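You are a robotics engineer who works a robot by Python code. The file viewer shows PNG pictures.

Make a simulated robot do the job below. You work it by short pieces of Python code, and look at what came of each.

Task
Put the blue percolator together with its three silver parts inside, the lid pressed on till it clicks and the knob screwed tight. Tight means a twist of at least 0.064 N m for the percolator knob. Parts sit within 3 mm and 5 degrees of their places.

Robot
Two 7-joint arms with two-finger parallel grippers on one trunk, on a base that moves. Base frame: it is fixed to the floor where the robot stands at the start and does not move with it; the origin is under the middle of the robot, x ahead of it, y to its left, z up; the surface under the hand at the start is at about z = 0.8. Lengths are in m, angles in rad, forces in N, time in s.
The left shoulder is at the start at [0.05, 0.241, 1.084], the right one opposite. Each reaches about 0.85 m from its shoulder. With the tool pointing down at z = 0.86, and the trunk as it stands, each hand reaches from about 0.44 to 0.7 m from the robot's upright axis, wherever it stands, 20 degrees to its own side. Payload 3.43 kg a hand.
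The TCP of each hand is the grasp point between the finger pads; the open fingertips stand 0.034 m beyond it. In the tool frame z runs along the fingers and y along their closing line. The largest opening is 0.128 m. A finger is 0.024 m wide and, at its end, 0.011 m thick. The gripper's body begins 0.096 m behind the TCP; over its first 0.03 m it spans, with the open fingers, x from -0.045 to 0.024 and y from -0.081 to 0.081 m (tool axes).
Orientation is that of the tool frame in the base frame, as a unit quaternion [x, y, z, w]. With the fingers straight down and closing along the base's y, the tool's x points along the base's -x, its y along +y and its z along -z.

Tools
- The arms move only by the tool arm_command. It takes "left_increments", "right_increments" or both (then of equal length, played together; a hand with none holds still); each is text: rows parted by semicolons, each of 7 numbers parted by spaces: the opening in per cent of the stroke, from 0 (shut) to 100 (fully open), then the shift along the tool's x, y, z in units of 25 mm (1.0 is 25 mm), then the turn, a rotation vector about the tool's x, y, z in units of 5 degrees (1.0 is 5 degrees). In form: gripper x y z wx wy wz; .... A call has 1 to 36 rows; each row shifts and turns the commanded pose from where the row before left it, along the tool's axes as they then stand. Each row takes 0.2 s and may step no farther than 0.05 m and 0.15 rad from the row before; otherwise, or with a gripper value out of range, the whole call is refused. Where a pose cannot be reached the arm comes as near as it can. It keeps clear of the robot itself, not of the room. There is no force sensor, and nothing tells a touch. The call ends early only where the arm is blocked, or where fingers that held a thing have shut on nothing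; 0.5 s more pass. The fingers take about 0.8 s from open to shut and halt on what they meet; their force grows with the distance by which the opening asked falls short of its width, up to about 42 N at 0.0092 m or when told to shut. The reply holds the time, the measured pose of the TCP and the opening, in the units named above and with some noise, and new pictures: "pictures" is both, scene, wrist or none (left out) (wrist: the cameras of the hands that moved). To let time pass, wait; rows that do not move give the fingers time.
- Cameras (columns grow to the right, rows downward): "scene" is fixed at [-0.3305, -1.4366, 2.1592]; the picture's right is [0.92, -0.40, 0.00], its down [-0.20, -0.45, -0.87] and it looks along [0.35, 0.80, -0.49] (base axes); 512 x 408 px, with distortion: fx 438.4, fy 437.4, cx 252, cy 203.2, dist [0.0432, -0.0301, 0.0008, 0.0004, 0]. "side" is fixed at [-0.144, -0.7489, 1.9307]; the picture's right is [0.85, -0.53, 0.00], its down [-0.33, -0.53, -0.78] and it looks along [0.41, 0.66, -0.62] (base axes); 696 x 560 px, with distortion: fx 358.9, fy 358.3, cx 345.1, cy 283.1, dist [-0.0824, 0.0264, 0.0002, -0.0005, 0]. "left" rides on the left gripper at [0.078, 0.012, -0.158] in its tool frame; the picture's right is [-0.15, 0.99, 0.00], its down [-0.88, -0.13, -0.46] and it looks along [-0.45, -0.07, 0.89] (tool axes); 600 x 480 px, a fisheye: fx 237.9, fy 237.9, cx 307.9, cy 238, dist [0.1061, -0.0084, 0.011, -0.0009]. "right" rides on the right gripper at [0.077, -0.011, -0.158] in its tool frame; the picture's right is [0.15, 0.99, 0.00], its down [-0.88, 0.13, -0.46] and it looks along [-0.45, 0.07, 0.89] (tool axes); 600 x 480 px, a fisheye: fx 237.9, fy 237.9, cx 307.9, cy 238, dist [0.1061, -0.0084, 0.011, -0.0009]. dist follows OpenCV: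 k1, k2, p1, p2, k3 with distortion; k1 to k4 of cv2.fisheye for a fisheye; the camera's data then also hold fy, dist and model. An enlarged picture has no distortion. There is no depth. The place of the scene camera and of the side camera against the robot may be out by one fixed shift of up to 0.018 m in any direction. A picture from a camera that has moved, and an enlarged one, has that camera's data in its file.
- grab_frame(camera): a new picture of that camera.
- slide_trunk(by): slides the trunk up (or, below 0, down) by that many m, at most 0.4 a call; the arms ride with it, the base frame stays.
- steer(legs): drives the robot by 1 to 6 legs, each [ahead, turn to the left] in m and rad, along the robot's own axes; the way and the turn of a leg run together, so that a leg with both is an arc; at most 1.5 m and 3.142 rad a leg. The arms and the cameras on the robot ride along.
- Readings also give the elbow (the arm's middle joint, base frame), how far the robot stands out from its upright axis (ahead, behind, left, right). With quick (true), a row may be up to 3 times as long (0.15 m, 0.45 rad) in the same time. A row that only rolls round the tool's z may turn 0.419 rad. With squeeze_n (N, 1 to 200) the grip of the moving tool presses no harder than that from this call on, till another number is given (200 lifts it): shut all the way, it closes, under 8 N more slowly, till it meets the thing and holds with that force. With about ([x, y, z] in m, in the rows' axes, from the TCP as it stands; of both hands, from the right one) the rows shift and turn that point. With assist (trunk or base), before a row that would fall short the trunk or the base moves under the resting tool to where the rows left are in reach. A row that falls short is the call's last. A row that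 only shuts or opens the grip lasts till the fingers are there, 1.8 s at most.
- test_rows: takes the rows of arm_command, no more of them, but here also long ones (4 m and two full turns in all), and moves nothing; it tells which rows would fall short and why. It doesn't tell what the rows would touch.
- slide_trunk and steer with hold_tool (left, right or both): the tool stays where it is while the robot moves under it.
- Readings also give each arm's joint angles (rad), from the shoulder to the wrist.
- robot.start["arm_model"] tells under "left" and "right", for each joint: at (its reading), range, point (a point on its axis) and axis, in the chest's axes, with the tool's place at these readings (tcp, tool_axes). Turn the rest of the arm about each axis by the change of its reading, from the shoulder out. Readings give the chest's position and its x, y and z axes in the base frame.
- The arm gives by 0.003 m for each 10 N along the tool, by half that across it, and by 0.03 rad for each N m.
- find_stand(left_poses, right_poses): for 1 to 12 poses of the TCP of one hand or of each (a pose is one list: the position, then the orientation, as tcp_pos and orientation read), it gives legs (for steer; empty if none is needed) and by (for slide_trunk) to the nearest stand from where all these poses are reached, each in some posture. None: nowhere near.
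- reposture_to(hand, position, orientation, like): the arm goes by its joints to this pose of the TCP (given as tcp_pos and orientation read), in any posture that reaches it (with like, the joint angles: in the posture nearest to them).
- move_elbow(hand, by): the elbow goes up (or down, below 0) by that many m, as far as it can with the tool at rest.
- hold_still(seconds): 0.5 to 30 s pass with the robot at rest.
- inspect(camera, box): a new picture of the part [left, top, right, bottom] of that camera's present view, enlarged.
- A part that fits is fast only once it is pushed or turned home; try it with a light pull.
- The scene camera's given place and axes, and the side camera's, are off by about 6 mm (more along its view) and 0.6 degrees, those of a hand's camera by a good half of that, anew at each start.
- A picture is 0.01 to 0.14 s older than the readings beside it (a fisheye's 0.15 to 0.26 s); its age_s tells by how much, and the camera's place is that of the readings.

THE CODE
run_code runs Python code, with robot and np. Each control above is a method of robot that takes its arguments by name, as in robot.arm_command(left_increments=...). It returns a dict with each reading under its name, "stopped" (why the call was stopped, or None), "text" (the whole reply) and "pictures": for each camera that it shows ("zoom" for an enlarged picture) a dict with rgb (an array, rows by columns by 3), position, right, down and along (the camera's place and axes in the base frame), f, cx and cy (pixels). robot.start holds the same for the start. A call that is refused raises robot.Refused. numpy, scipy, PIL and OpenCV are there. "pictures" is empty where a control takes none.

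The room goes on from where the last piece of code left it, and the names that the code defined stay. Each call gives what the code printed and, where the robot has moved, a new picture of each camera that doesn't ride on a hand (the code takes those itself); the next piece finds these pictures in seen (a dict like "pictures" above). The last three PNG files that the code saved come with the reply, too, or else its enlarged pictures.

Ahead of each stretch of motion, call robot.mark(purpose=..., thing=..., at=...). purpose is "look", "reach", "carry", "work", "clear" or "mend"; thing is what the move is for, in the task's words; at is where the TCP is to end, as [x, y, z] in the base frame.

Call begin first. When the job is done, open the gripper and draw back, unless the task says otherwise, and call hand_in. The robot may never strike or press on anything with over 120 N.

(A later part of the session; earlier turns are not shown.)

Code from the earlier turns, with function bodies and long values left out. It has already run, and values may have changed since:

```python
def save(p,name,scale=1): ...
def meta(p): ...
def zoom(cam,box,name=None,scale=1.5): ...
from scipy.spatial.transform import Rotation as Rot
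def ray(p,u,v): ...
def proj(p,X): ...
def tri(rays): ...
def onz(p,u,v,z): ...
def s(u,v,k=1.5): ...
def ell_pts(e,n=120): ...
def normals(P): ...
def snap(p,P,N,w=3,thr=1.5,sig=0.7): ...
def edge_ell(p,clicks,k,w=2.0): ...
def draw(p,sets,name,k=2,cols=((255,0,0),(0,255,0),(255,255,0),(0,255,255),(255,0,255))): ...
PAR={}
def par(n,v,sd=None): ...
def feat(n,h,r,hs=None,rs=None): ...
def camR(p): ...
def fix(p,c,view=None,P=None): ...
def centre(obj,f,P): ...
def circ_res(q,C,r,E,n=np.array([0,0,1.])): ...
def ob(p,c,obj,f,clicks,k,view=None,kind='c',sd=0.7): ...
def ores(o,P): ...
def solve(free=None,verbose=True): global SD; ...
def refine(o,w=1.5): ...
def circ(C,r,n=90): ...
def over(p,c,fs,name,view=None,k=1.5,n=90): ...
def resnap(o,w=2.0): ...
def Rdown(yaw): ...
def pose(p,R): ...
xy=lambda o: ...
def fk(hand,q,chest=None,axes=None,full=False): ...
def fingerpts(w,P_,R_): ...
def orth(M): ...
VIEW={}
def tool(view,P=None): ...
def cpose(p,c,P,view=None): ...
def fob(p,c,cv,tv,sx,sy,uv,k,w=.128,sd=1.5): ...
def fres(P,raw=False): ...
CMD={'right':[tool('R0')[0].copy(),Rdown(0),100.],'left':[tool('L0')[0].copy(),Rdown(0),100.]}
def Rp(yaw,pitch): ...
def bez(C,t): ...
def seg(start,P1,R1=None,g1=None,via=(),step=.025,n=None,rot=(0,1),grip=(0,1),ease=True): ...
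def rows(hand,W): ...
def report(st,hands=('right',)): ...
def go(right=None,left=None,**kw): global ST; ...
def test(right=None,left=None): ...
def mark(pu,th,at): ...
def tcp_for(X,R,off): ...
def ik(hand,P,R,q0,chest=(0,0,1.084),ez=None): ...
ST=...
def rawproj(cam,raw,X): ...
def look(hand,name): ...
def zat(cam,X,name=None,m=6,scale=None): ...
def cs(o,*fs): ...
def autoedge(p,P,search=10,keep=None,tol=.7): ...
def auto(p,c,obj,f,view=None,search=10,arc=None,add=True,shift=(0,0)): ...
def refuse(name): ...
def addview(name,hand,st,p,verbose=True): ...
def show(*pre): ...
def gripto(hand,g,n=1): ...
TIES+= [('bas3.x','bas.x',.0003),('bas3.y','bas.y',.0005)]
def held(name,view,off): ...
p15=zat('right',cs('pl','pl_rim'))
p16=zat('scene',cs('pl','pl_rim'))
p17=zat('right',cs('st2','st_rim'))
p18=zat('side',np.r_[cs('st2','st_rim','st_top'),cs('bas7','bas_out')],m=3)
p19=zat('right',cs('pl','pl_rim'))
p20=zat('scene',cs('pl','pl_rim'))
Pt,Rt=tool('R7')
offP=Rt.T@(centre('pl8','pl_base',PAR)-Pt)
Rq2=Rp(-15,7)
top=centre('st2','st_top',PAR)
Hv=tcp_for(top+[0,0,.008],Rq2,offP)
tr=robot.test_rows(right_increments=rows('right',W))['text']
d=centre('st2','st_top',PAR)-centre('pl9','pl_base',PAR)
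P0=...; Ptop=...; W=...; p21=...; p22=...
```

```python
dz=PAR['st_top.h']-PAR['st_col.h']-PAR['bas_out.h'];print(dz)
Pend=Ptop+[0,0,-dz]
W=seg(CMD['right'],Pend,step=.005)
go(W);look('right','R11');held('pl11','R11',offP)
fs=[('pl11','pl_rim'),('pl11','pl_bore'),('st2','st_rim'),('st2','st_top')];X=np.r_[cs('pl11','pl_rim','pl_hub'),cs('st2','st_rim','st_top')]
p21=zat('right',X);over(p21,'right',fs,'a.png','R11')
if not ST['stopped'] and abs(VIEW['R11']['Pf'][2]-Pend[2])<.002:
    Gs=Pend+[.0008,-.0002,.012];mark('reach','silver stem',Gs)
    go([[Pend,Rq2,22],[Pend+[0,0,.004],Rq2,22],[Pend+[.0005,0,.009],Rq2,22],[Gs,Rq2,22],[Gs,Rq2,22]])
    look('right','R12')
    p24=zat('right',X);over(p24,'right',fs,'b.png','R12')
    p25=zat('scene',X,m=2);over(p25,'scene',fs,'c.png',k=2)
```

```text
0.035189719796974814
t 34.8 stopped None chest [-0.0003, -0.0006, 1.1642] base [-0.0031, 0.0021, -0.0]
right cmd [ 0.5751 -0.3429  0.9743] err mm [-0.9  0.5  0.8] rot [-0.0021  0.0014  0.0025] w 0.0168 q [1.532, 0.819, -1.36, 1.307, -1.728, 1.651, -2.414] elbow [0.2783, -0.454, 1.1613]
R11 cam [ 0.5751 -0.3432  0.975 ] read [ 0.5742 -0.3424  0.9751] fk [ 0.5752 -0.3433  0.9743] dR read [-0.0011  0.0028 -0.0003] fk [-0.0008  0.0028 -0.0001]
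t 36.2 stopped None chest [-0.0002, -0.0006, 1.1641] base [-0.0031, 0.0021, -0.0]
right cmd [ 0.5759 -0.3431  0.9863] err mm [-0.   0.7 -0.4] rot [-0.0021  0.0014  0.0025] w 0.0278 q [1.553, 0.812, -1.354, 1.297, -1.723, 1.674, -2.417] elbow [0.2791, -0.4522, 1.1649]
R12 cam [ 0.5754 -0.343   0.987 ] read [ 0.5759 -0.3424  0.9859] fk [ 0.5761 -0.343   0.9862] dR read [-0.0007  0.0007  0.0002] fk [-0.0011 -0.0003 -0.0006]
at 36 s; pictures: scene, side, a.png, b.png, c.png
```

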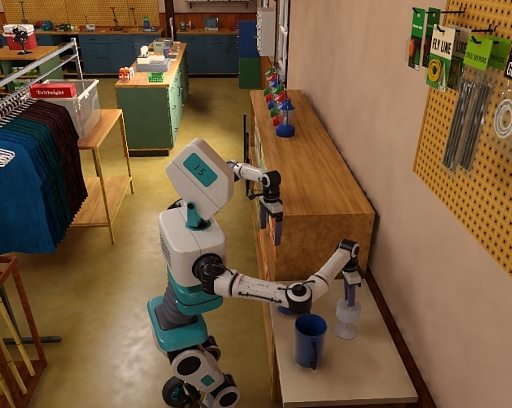

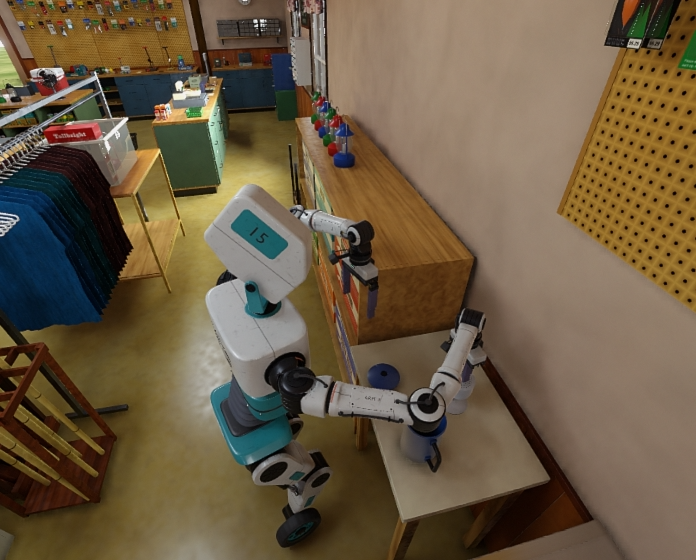

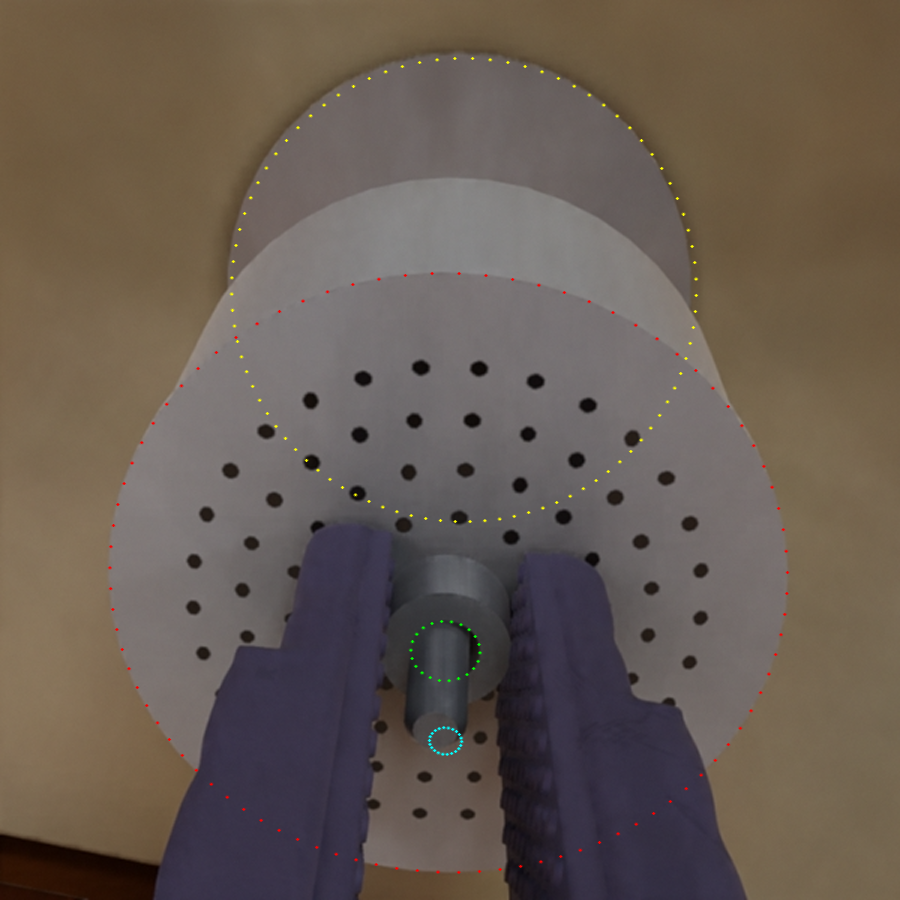

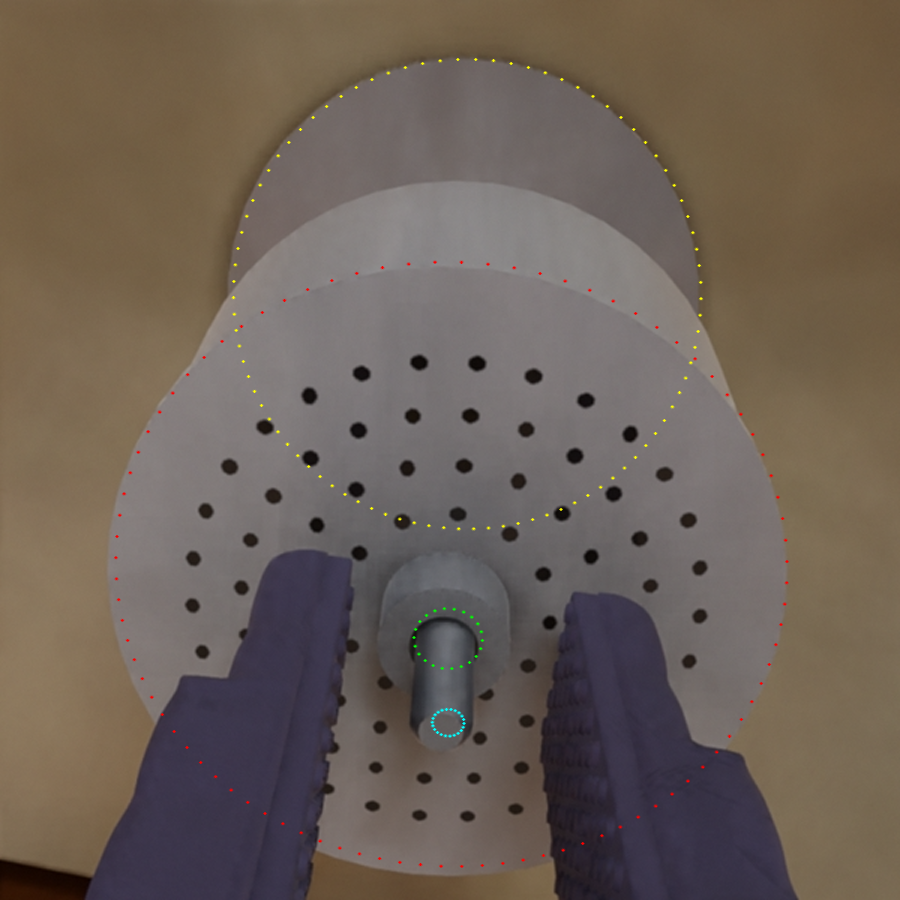

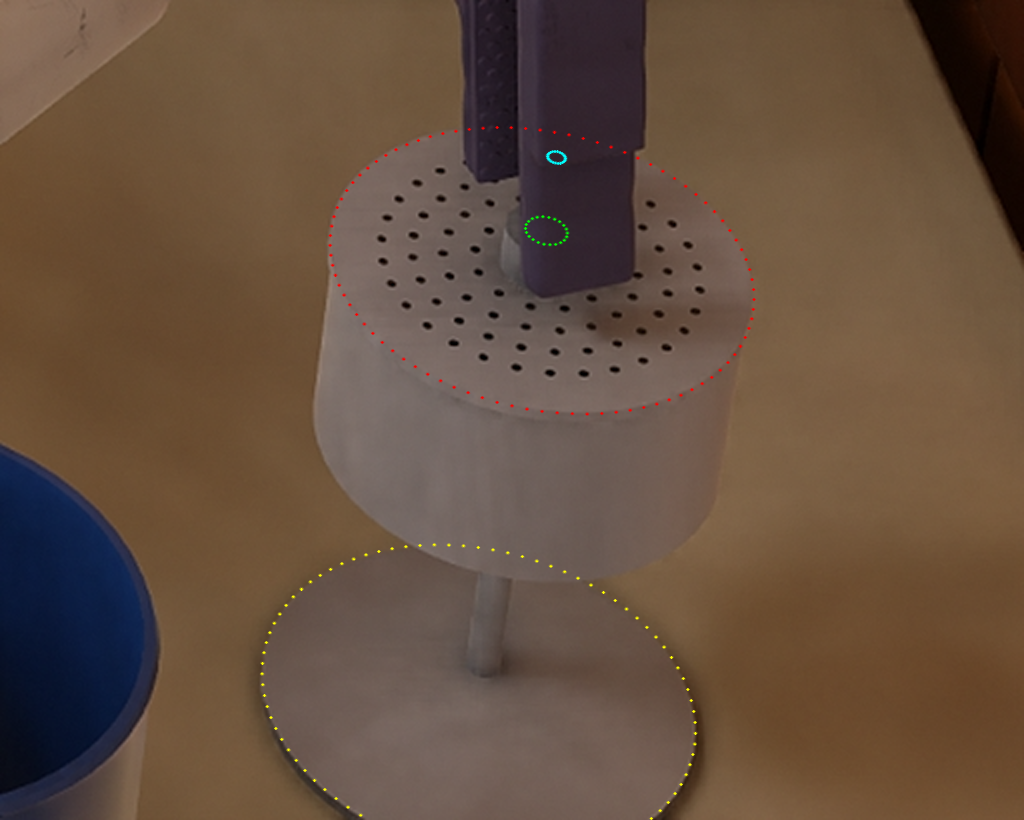

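```python
go(gripto('right',0),squeeze_n=35)
look('right','R13')
p26=zat('right',X);over(p26,'right',fs,'a.png','R13')
par('st3.x',PAR['st2.x']);par('st3.y',PAR['st2.y']);TIES+=[('st3.x','st2.x',.0005),('st3.y','st2.y',.0005)]
auto(p26,'right','st3','st_rim','R13',5,arc='near')
p27=zat('scene',X,m=2);over(p27,'scene',fs,'b.png',k=2);auto(p27,'scene','st3','st_rim',None,2)
solve([n for n in PAR if n.startswith(('R13','st3'))])
Pt,Rt=tool('R13');offS=Rt.T@(np.r_[xy('st3'),PAR['T']]-Pt);print(offS,Pt-CMD['right'][0])
rim=centre('pot','pot_in',PAR);Rq3=Rp(-15,7)
Hv=tcp_for(rim+[0,0,.015],Rq3,offS);P0=CMD['right'][0]
W=seg(CMD['right'],Hv,Rq3,0,via=[P0+[0,0,.17],P0+[-.02,-.005,.22],Hv+[.06,.016,.025]],step=.014);W+=[W[-1]]*2
for w in W[::2]:
    b=w[0]+w[1].apply(offS);print(round(np.linalg.norm(b[:2]-rim[:2]),3),round(b[2]-rim[2],3),end=' | ')
test(W)
```

```text
t 37.6 stopped None chest [-0.0002, -0.0006, 1.1641] base [-0.0031, 0.0021, -0.0]
right cmd [ 0.5759 -0.3431  0.9863] err mm [-0.1  0.6 -0.3] rot [-0.0021  0.0014  0.0025] w 0.0066 q [1.553, 0.812, -1.354, 1.297, -1.723, 1.674, -2.417] elbow [0.2791, -0.4522, 1.1649]
R13 cam [ 0.5754 -0.3431  0.987 ] read [ 0.5758 -0.3425  0.986 ] fk [ 0.5761 -0.343   0.9862] dR read [-0.0009  0.0005  0.0003] fk [-0.0013 -0.0005 -0.0005]
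right R13 st_rim n 26 shift [-2 -1]
scene None st_rim n 44 shift [0 1]
cost 102.41912484214949 2240
R13.p0 0.1±0.3; R13.w0 0.7±1.8; R13.p1 0.3±0.4; R13.w1 -0.3±1.7; R13.p2 0.0±0.6; R13.w2 0.0±2.0; st3.x 578.8±0.2; st3.y -344.0±0.2
[ 0.01958649 -0.00040567  0.18448542] [ 1.14038152e-04  4.28756368e-04 -3.76055636e-05]
0.219 -0.16 | 0.218 -0.145 | 0.218 -0.123 | 0.216 -0.095 | 0.212 -0.063 | 0.203 -0.028 | 0.184 0.004 | 0.153 0.025 | 0.118 0.033 | 0.084 0.033 | 0.054 0.03 | 0.029 0.024 | 0.011 0.019 | 0.0 0.015 | 0.0 0.015 | every row is in reach
at 38 s; pictures: scene, side, a.png, b.png
```

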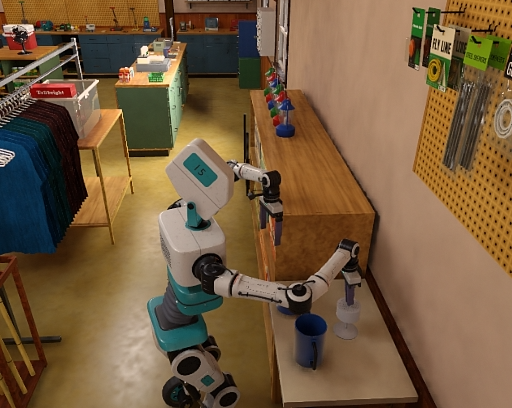

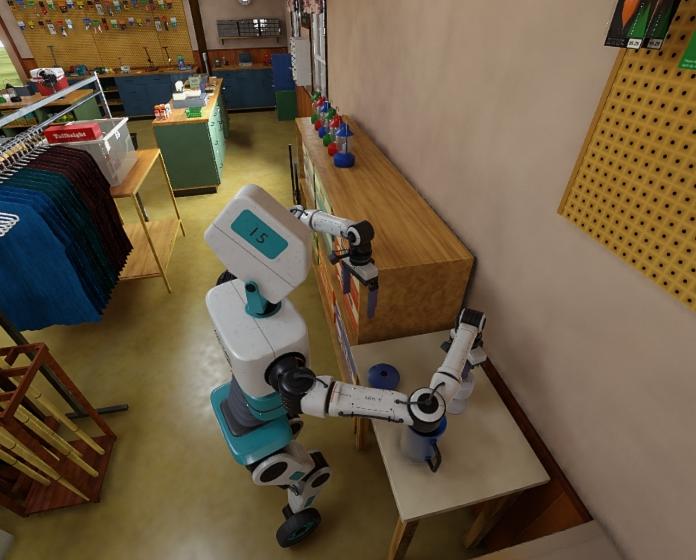

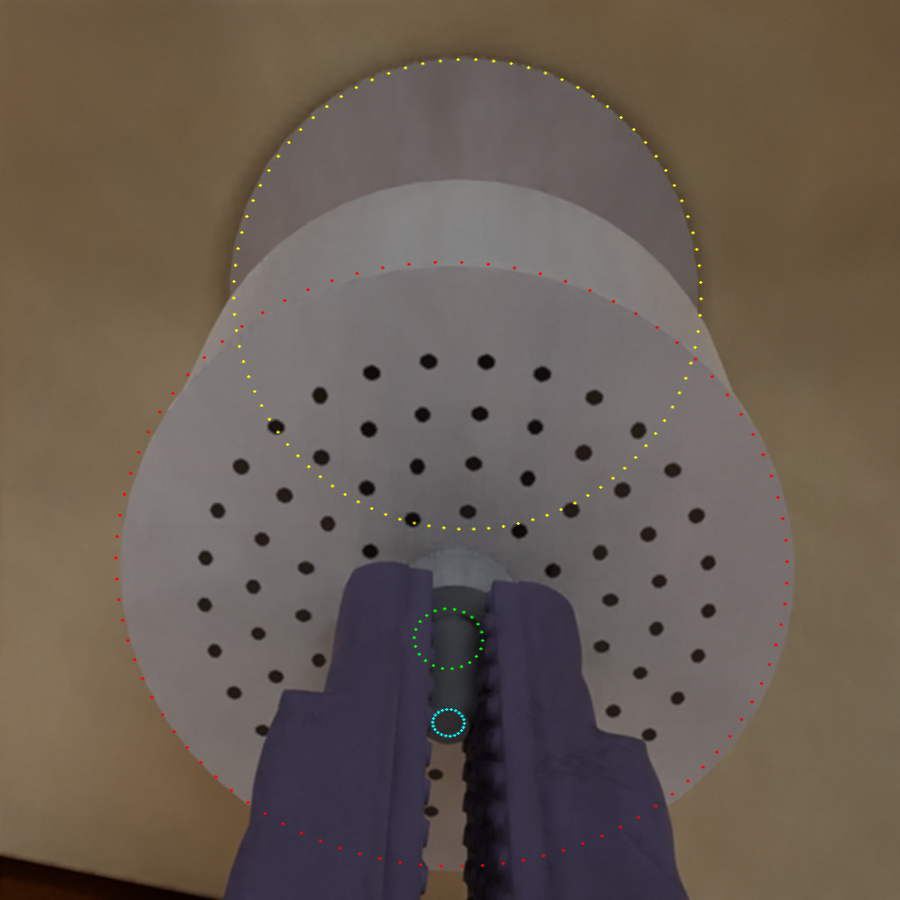

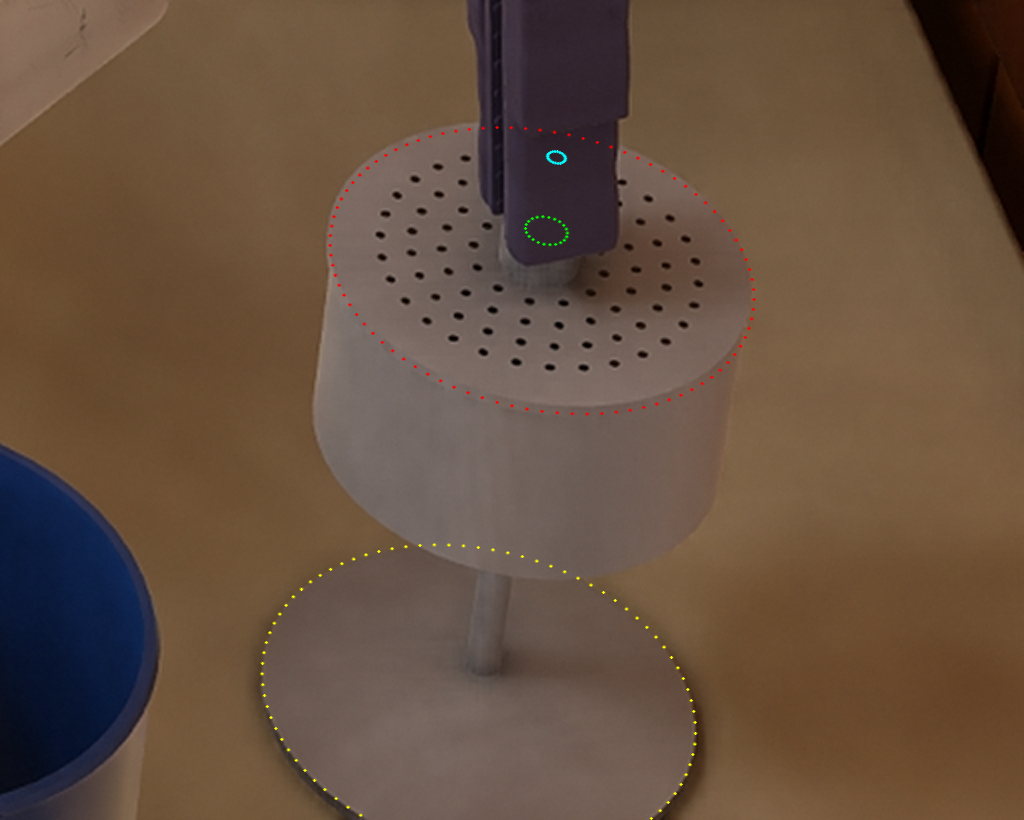

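```python
mark('carry','silver stem with basket and spreader plate',tcp_for(centre('pot','pot_floor',PAR),Rq3,offS))
go(W);look('right','R14');held('st14','R14',offS)
def stack(n):
    for o,dz in (('bas',PAR['st_col.h']),('pl',PAR['st_col.h']+PAR['bas_out.h'])):
        for a in 'xyz': par(f'{o}{n}.{a}',PAR[f'st{n}.{a}']+(dz if a=='z' else 0),.003)
stack(14)
fs=[('pl14','pl_rim'),('bas14','bas_base'),('st14','st_rim'),('pot','pot_in')];X=np.r_[cs('pl14','pl_rim','pl_hub'),cs('pot','pot_out')]
p28=zat('right',X);over(p28,'right',fs,'a.png','R14')
p29=zat('scene',X,m=2);over(p29,'scene',fs,'b.png',k=2)
look('left','L14');p30=zat('left',np.r_[cs('st14','st_rim'),cs('pot','pot_out')]);over(p30,'left',fs,'c.png','L14')
```

```text
t 43.5 stopped None chest [-0.0001, -0.0007, 1.1638] base [-0.0031, 0.0021, -0.0]
right cmd [ 0.3648 -0.3996  1.1662] err mm [-1.3 -0.8 -0.1] rot [-0.0021  0.0014  0.0025] w 0.0066 q [2.443, 1.283, -1.787, 1.843, -1.243, 2.018, -2.281] elbow [0.1219, -0.5358, 1.2427]
R14 cam [ 0.3641 -0.3988  1.1662] read [ 0.3635 -0.4004  1.1661] fk [ 0.3638 -0.4001  1.1655] dR read [-0.0012  0.0021 -0.0009] fk [-0.0004  0.0019 -0.0016]
L14 cam [ 0.3725 -0.0318  1.1671] read [ 0.3718 -0.0312  1.1668] fk [ 0.3712 -0.0308  1.167 ] dR read [ 0.0008  0.0003 -0.0005] fk [ 0.0011 -0.0006 -0.004 ]
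at 44 s; pictures: scene, side, a.png, b.png, c.png
```

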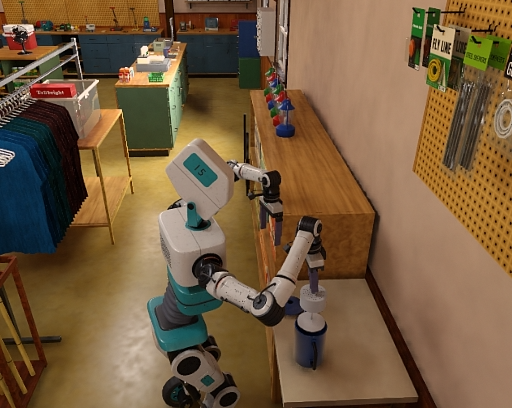

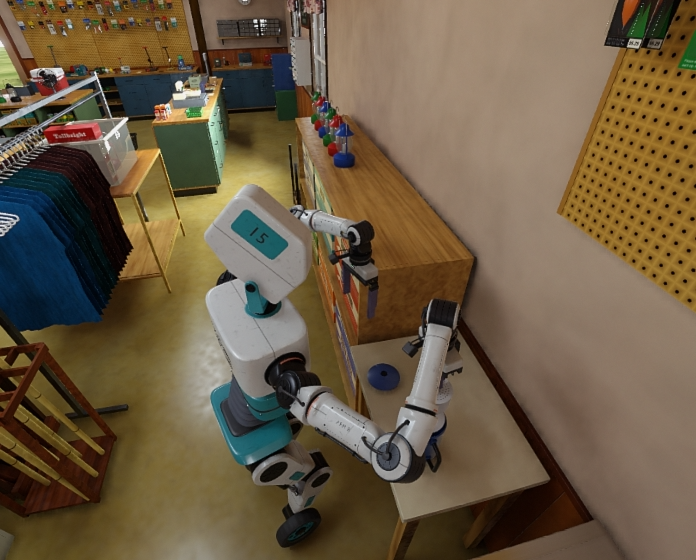

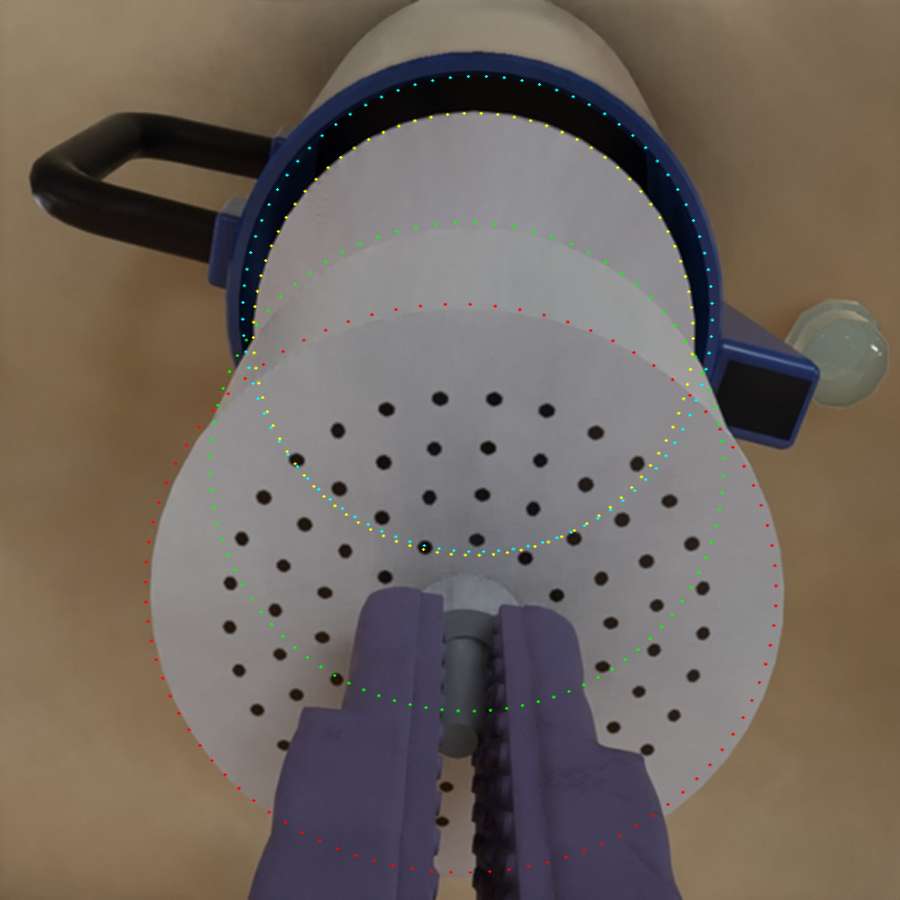

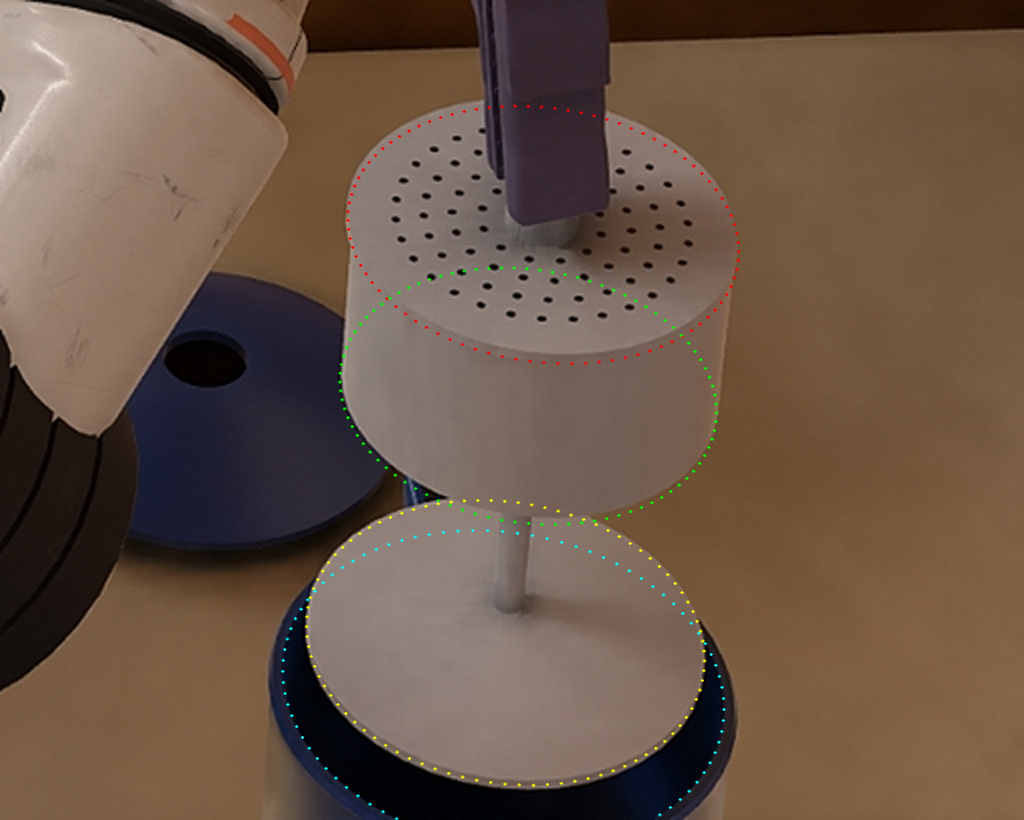

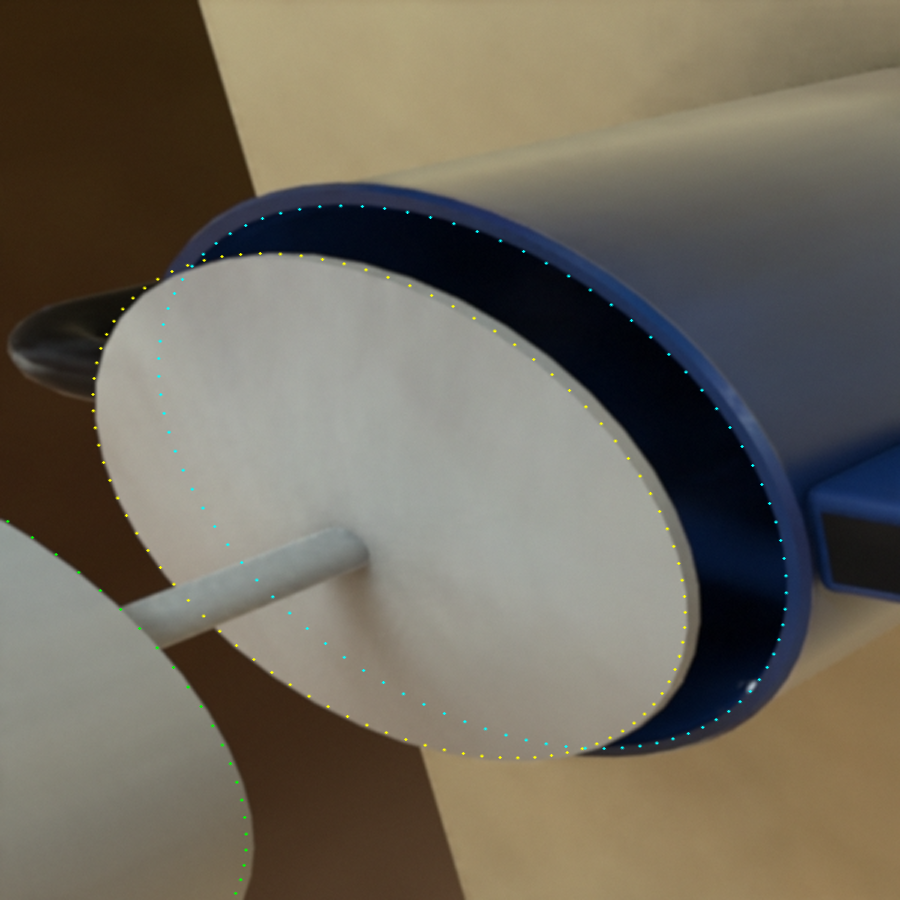

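```python
auto(p28,'right','pot','pot_in','R14',4,arc='near');auto(p28,'right','st14','st_rim','R14',3,arc='near')
auto(p29,'scene','st14','st_rim',None,1);auto(p30,'left','pot','pot_in','L14',3,arc='near');auto(p30,'left','st14','st_rim','L14',3,arc='far')
solve(verbose=False);show('pot.','pot_in','st14','T','R14','L14')
d=centre('pot','pot_in',PAR)-np.array([PAR['st14.'+a] for a in 'xyz']);print(d*1e3)
Pt,Rt=tool('R14');offS2=Rt.T@(np.array([PAR['st14.'+a] for a in 'xyz'])-Pt);print(offS2,offS,Pt-CMD['right'][0],Rot.from_matrix(Rt@Rq3.as_matrix().T).as_rotvec())
for v in ('R3','R4','R7','R9','R13'):
    Pt,Rt=tool(v);print(v,(1e3*(Pt-VIEW[v]['cmd'][0])).round(2),(1e3*Rot.from_matrix(Rt@VIEW[v]['cmd'][1].as_matrix().T).as_rotvec()).round(1))
pk2=zat('right',circ([.429,-.281,.815],.024),'a.png');pk3=zat('left',circ([.429,-.281,.815],.024),'b.png')
```

```text
right R14 pot_in n 30 shift [-2 -4]
right R14 st_rim n 30 shift [ 1 -1]
scene None st_rim n 42 shift [-1  1]
left L14 pot_in n 28 shift [ 0 -1]
left L14 st_rim n 37 shift [1 3]
pot.x 367.39±0.34; pot.y -400.75±0.31; T 800.48±0.72; pot_in.h 164.92±0.36; pot_in.r 56.91±0.08; R14.p0 0.35±0.42; R14.w0 1.44±1.87; R14.p1 0.10±0.42; R14.w1 -1.35±1.87; R14.p2 0.02±0.55; R14.w2 0.02±2.00; st14.x 367.06±0.35; st14.y -400.98±0.33; st14.z 979.10±0.71; L14.p0 0.09±0.52; L14.w0 3.37±2.11; L14.p1 -2.10±0.84; L14.w1 0.95±1.83; L14.p2 -0.10±0.55; L14.w2 0.40±1.56
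[  0.33911464   0.228749   -13.69881693]
[ 0.01982522 -0.00036572  0.18560289] [ 0.01958649 -0.00040567  0.18448542] [-0.00062788 -0.00032207 -0.00051323] [ 0.00013017 -0.00083385  0.00255242]
R3 [-0.13  0.38 -0.39] [ 1.5 -2.5  1.4]
R4 [-0.49  0.72  0.38] [ 2.3 -4.9  5.9]
R7 [-0.15 -0.3  -0.88] [ 4.  -1.1  4.3]
R9 [ 0.48  0.19 -0.38] [-1.3  0.7  3.5]
R13 [ 0.06  0.43 -0.04] [-1.2  0.7  2.1]
at 44 s; pictures: a.png, b.png
```

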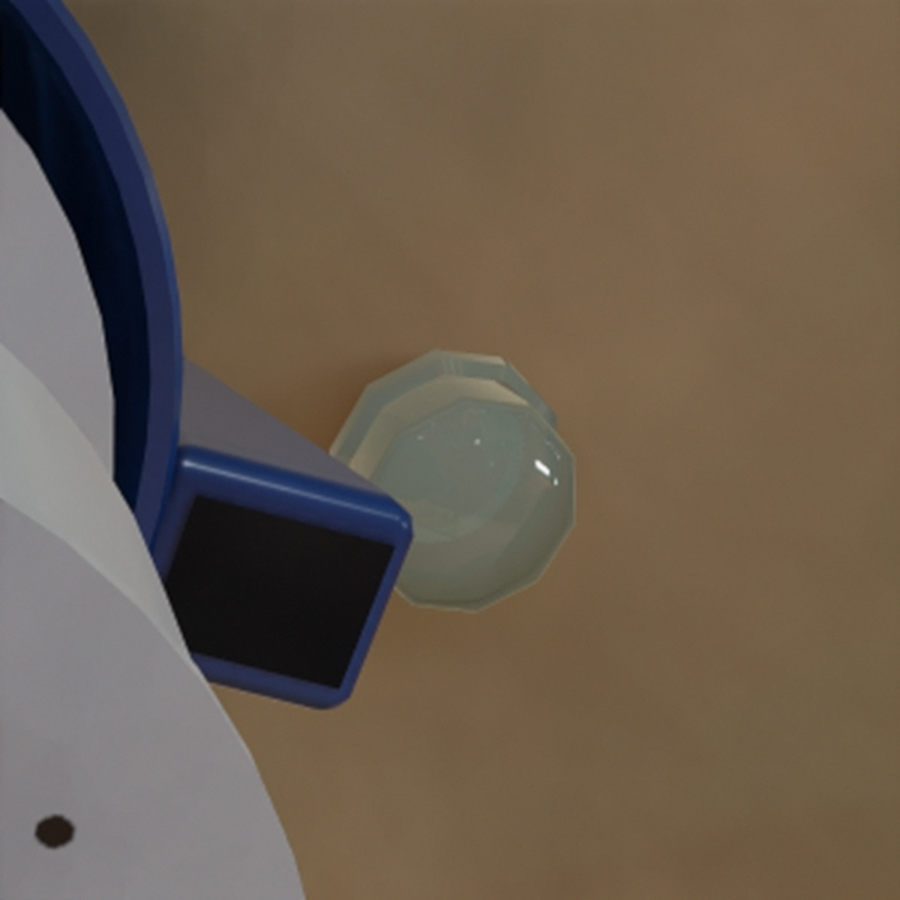

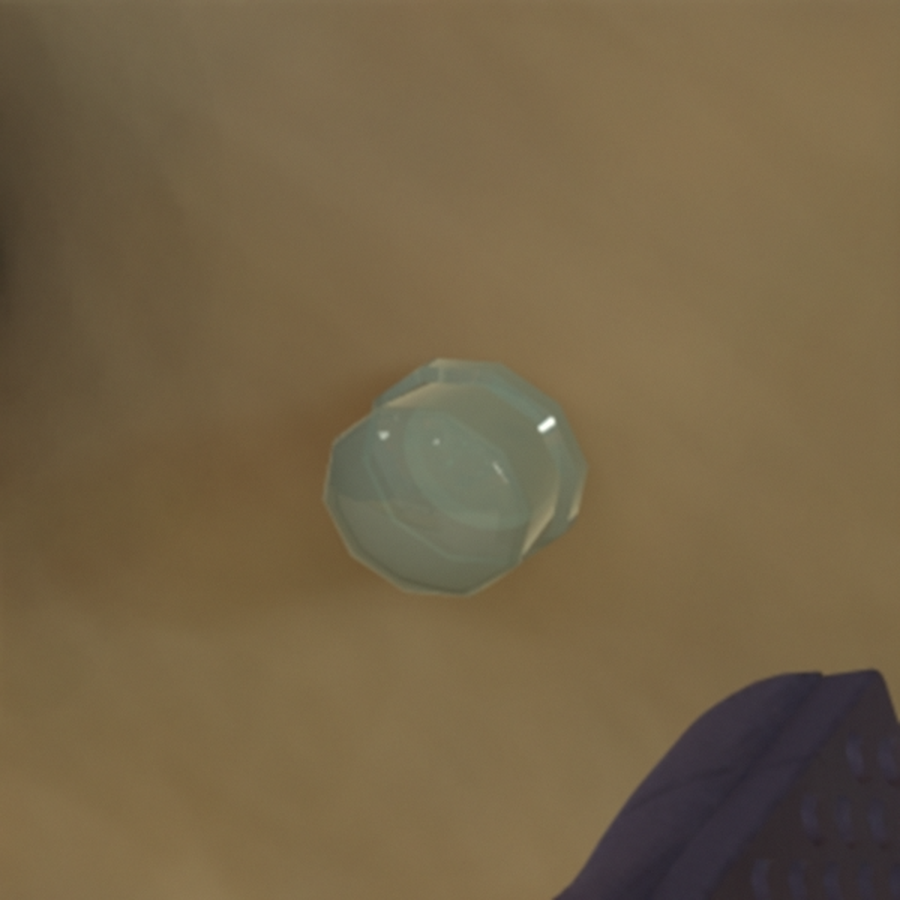

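```python
P0=CMD['right'][0];Pend=P0+[0,0,-.1765]
W=seg(CMD['right'],Pend+[0,0,.003],step=.011);W+=[[Pend+[0,0,.001],Rq3,0],[Pend,Rq3,0],[Pend,Rq3,0]]
go(W);look('right','R15');held('st15','R15',offS);stack(15)
fs=[('pl15','pl_rim'),('st15','st_rim'),('pot','pot_in'),('pot','pot_base')];X=np.r_[cs('pl15','pl_rim','pl_hub'),cs('pot','pot_out')]
p31=zat('right',X);over(p31,'right',fs,'a.png','R15')
p32=zat('scene',X,m=4);over(p32,'scene',fs,'b.png',k=2)
p33=zat('left',X);over(p33,'left',fs,'c.png','L14');show('st15','pot.')
```

```text
t 47.4 stopped None chest [-0.0003, -0.0006, 1.1639] base [-0.0031, 0.0021, -0.0]
right cmd [ 0.3648 -0.3996  0.9897] err mm [ 1.3  0.5 -0. ] rot [-0.0021  0.0014  0.0025] w 0.0066 q [2.108, 1.51, -1.913, 2.131, -1.536, 1.642, -2.267] elbow [0.0857, -0.5461, 1.1751]
R15 cam [ 0.3645 -0.3998  0.9912] read [ 0.3661 -0.3991  0.9897] fk [ 0.3652 -0.4     0.9897] dR read [-0.0011  0.0027 -0.0015] fk [-0.0011  0.0021 -0.0023]
pot.x 367.39±0.34; pot.y -400.75±0.31; st15.x 368.14±0.00; st15.y -401.22±0.00; st15.z 804.38±0.00
at 47 s; pictures: scene, side, a.png, b.png, c.png
```

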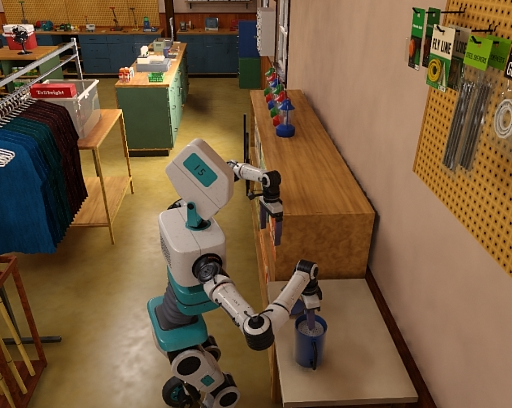

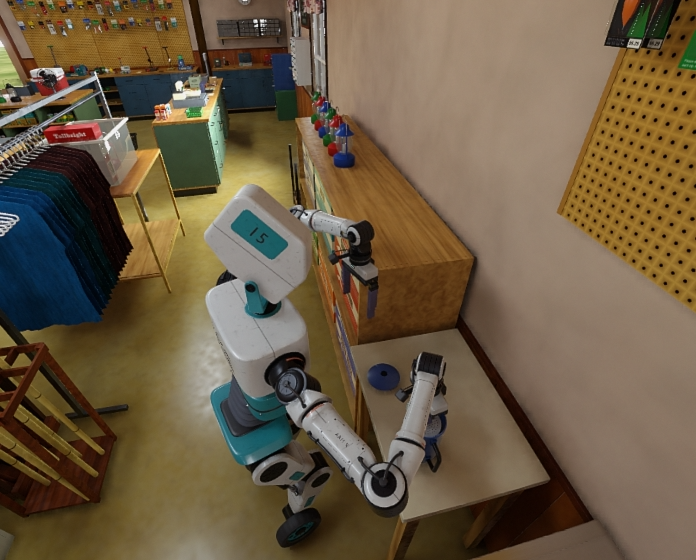

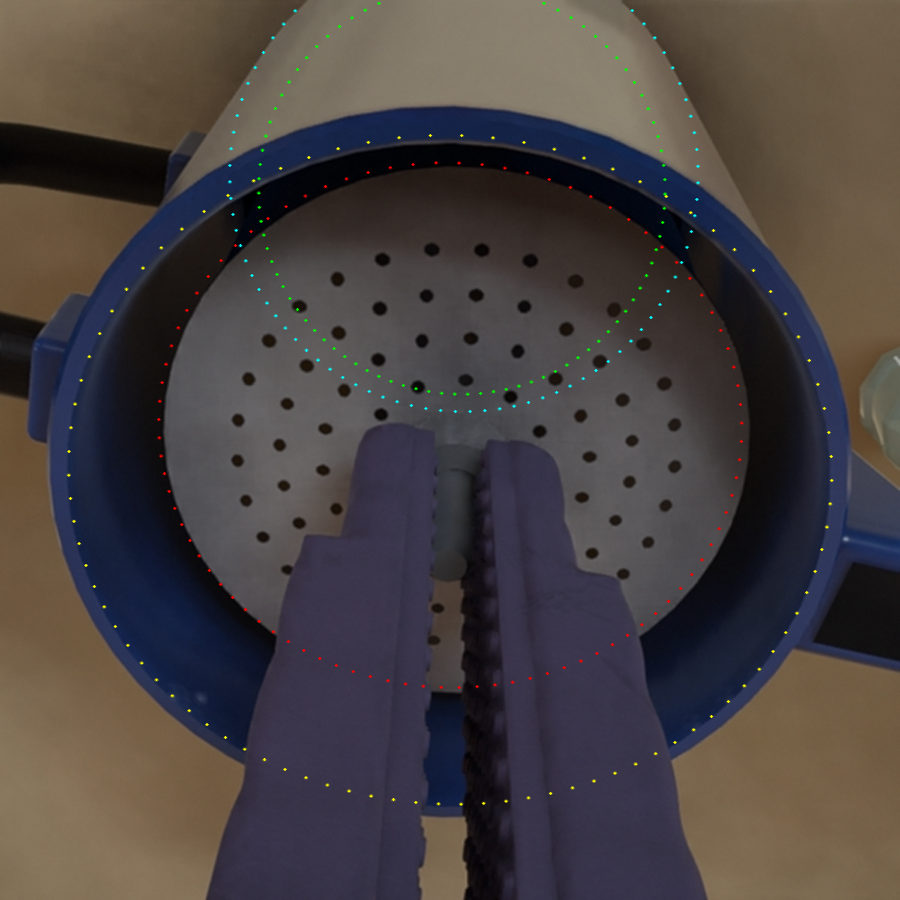

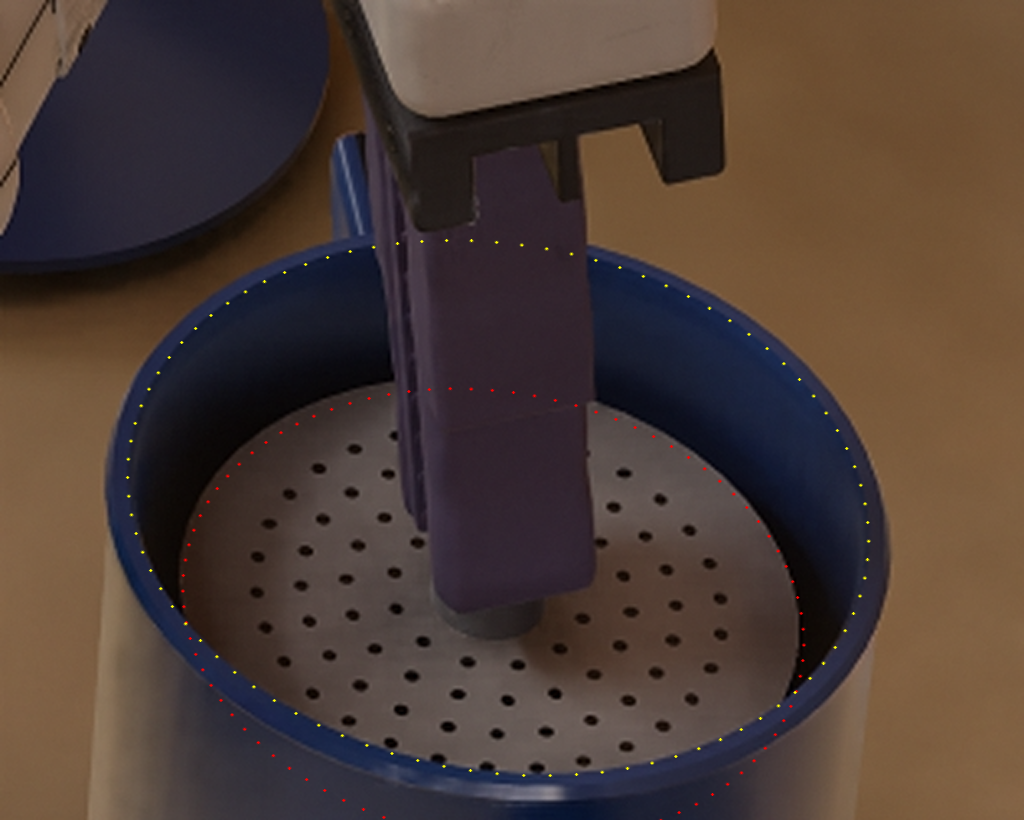

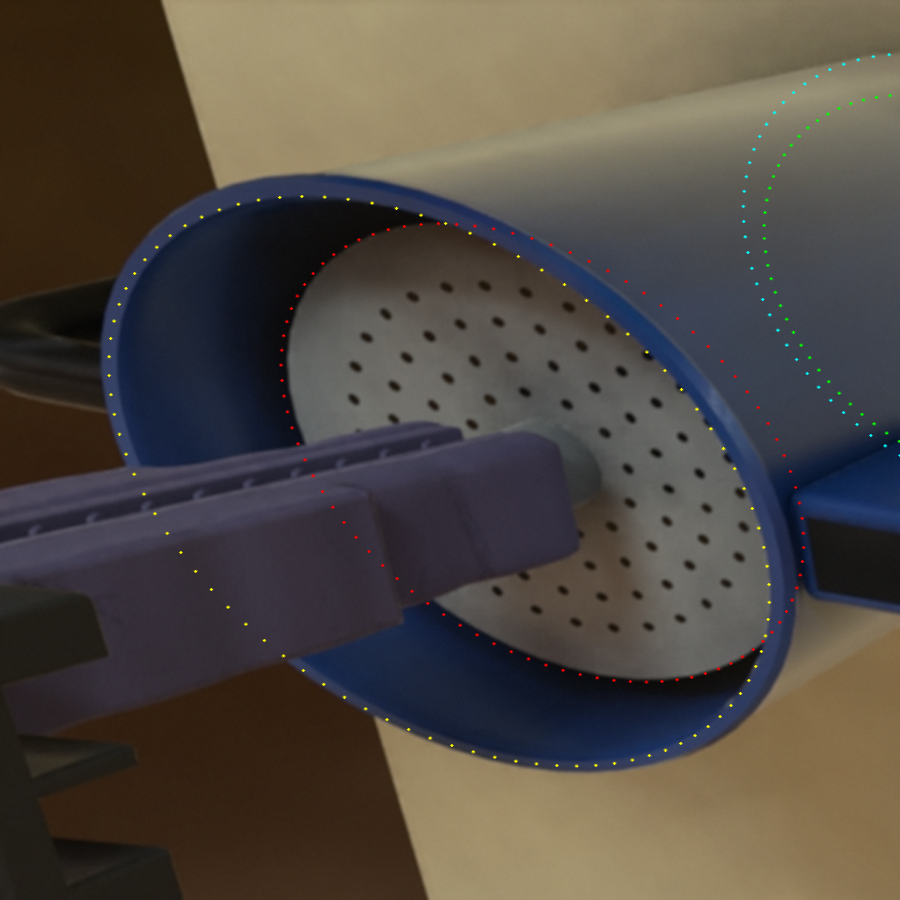

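```python
auto(p31,'right','pot','pot_in','R15',8,arc='near')
solve([n for n in PAR if n.startswith('R15')]);Pt,Rt=tool('R15');print('foot',(Pt+Rt@offS2-np.r_[xy('pot'),PAR['T']])*1e3)
P0=CMD['right'][0]
go([[P0+[0,0,-.0012],Rq3,0]]*2);look('right','R16')
P1=CMD['right'][0];up=P1+[0,0,.045];mark('clear','silver stem',up)
go([[P1,Rq3,20],[P1+[0,0,.005],Rq3,24],[P1+[0,0,.017],Rq3,30],[P1+[0,0,.032],Rq3,38],[up,Rq3,46]])
look('right','R17')
fs=[('pl15','pl_rim'),('pl15','pl_hub'),('st15','st_top'),('pot','pot_in')]
p34=zat('right',X);over(p34,'right',fs,'a.png','R17')
p35=zat('scene',X,m=4);over(p35,'scene',fs,'b.png',k=2)
p36=zat('left',X);over(p36,'left',fs,'c.png','L14')
```

```text
right R15 pot_in n 18 shift [0 6]
cost 127.30170821532745 2423
R15.p0 -1.0±0.1; R15.w0 0.1±2.0; R15.p1 -0.0±0.1; R15.w1 0.1±2.0; R15.p2 -0.0±0.4; R15.w2 -0.0±2.0
foot [-0.40024055 -0.41465628  2.7314702 ]
t 47.9 stopped None chest [-0.0004, -0.0005, 1.1639] base [-0.0031, 0.0021, -0.0]
right cmd [ 0.3648 -0.3996  0.9885] err mm [1.2 0.4 1.2] rot [-0.0021  0.0014  0.0025] w 0.0066 q [2.107, 1.51, -1.913, 2.131, -1.536, 1.641, -2.269] elbow [0.0857, -0.5461, 1.1751]
R16 cam [ 0.3645 -0.4     0.9912] read [ 0.366  -0.3992  0.9897] fk [ 0.3652 -0.3998  0.9894] dR read [-0.0016  0.0029 -0.0012] fk [-0.0012  0.0025  0.    ]
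t 49.8 stopped None chest [-0.0002, -0.0007, 1.1641] base [-0.0031, 0.0021, -0.0]
right cmd [ 0.3648 -0.3996  1.0335] err mm [ 1.7 -1.   0.6] rot [0.0002 0.0031 0.0026] w 0.0585 q [2.283, 1.468, -1.957, 2.084, -1.443, 1.74, -2.272] elbow [0.0947, -0.5486, 1.1909]
R17 cam [ 0.3654 -0.4     1.0358] read [ 0.3665 -0.4006  1.0341] fk [ 0.366  -0.4     1.0341] dR read [-0.0009  0.0045  0.0001] fk [-0.0009  0.0034 -0.0003]
at 50 s; pictures: scene, side, a.png, b.png, c.png
```

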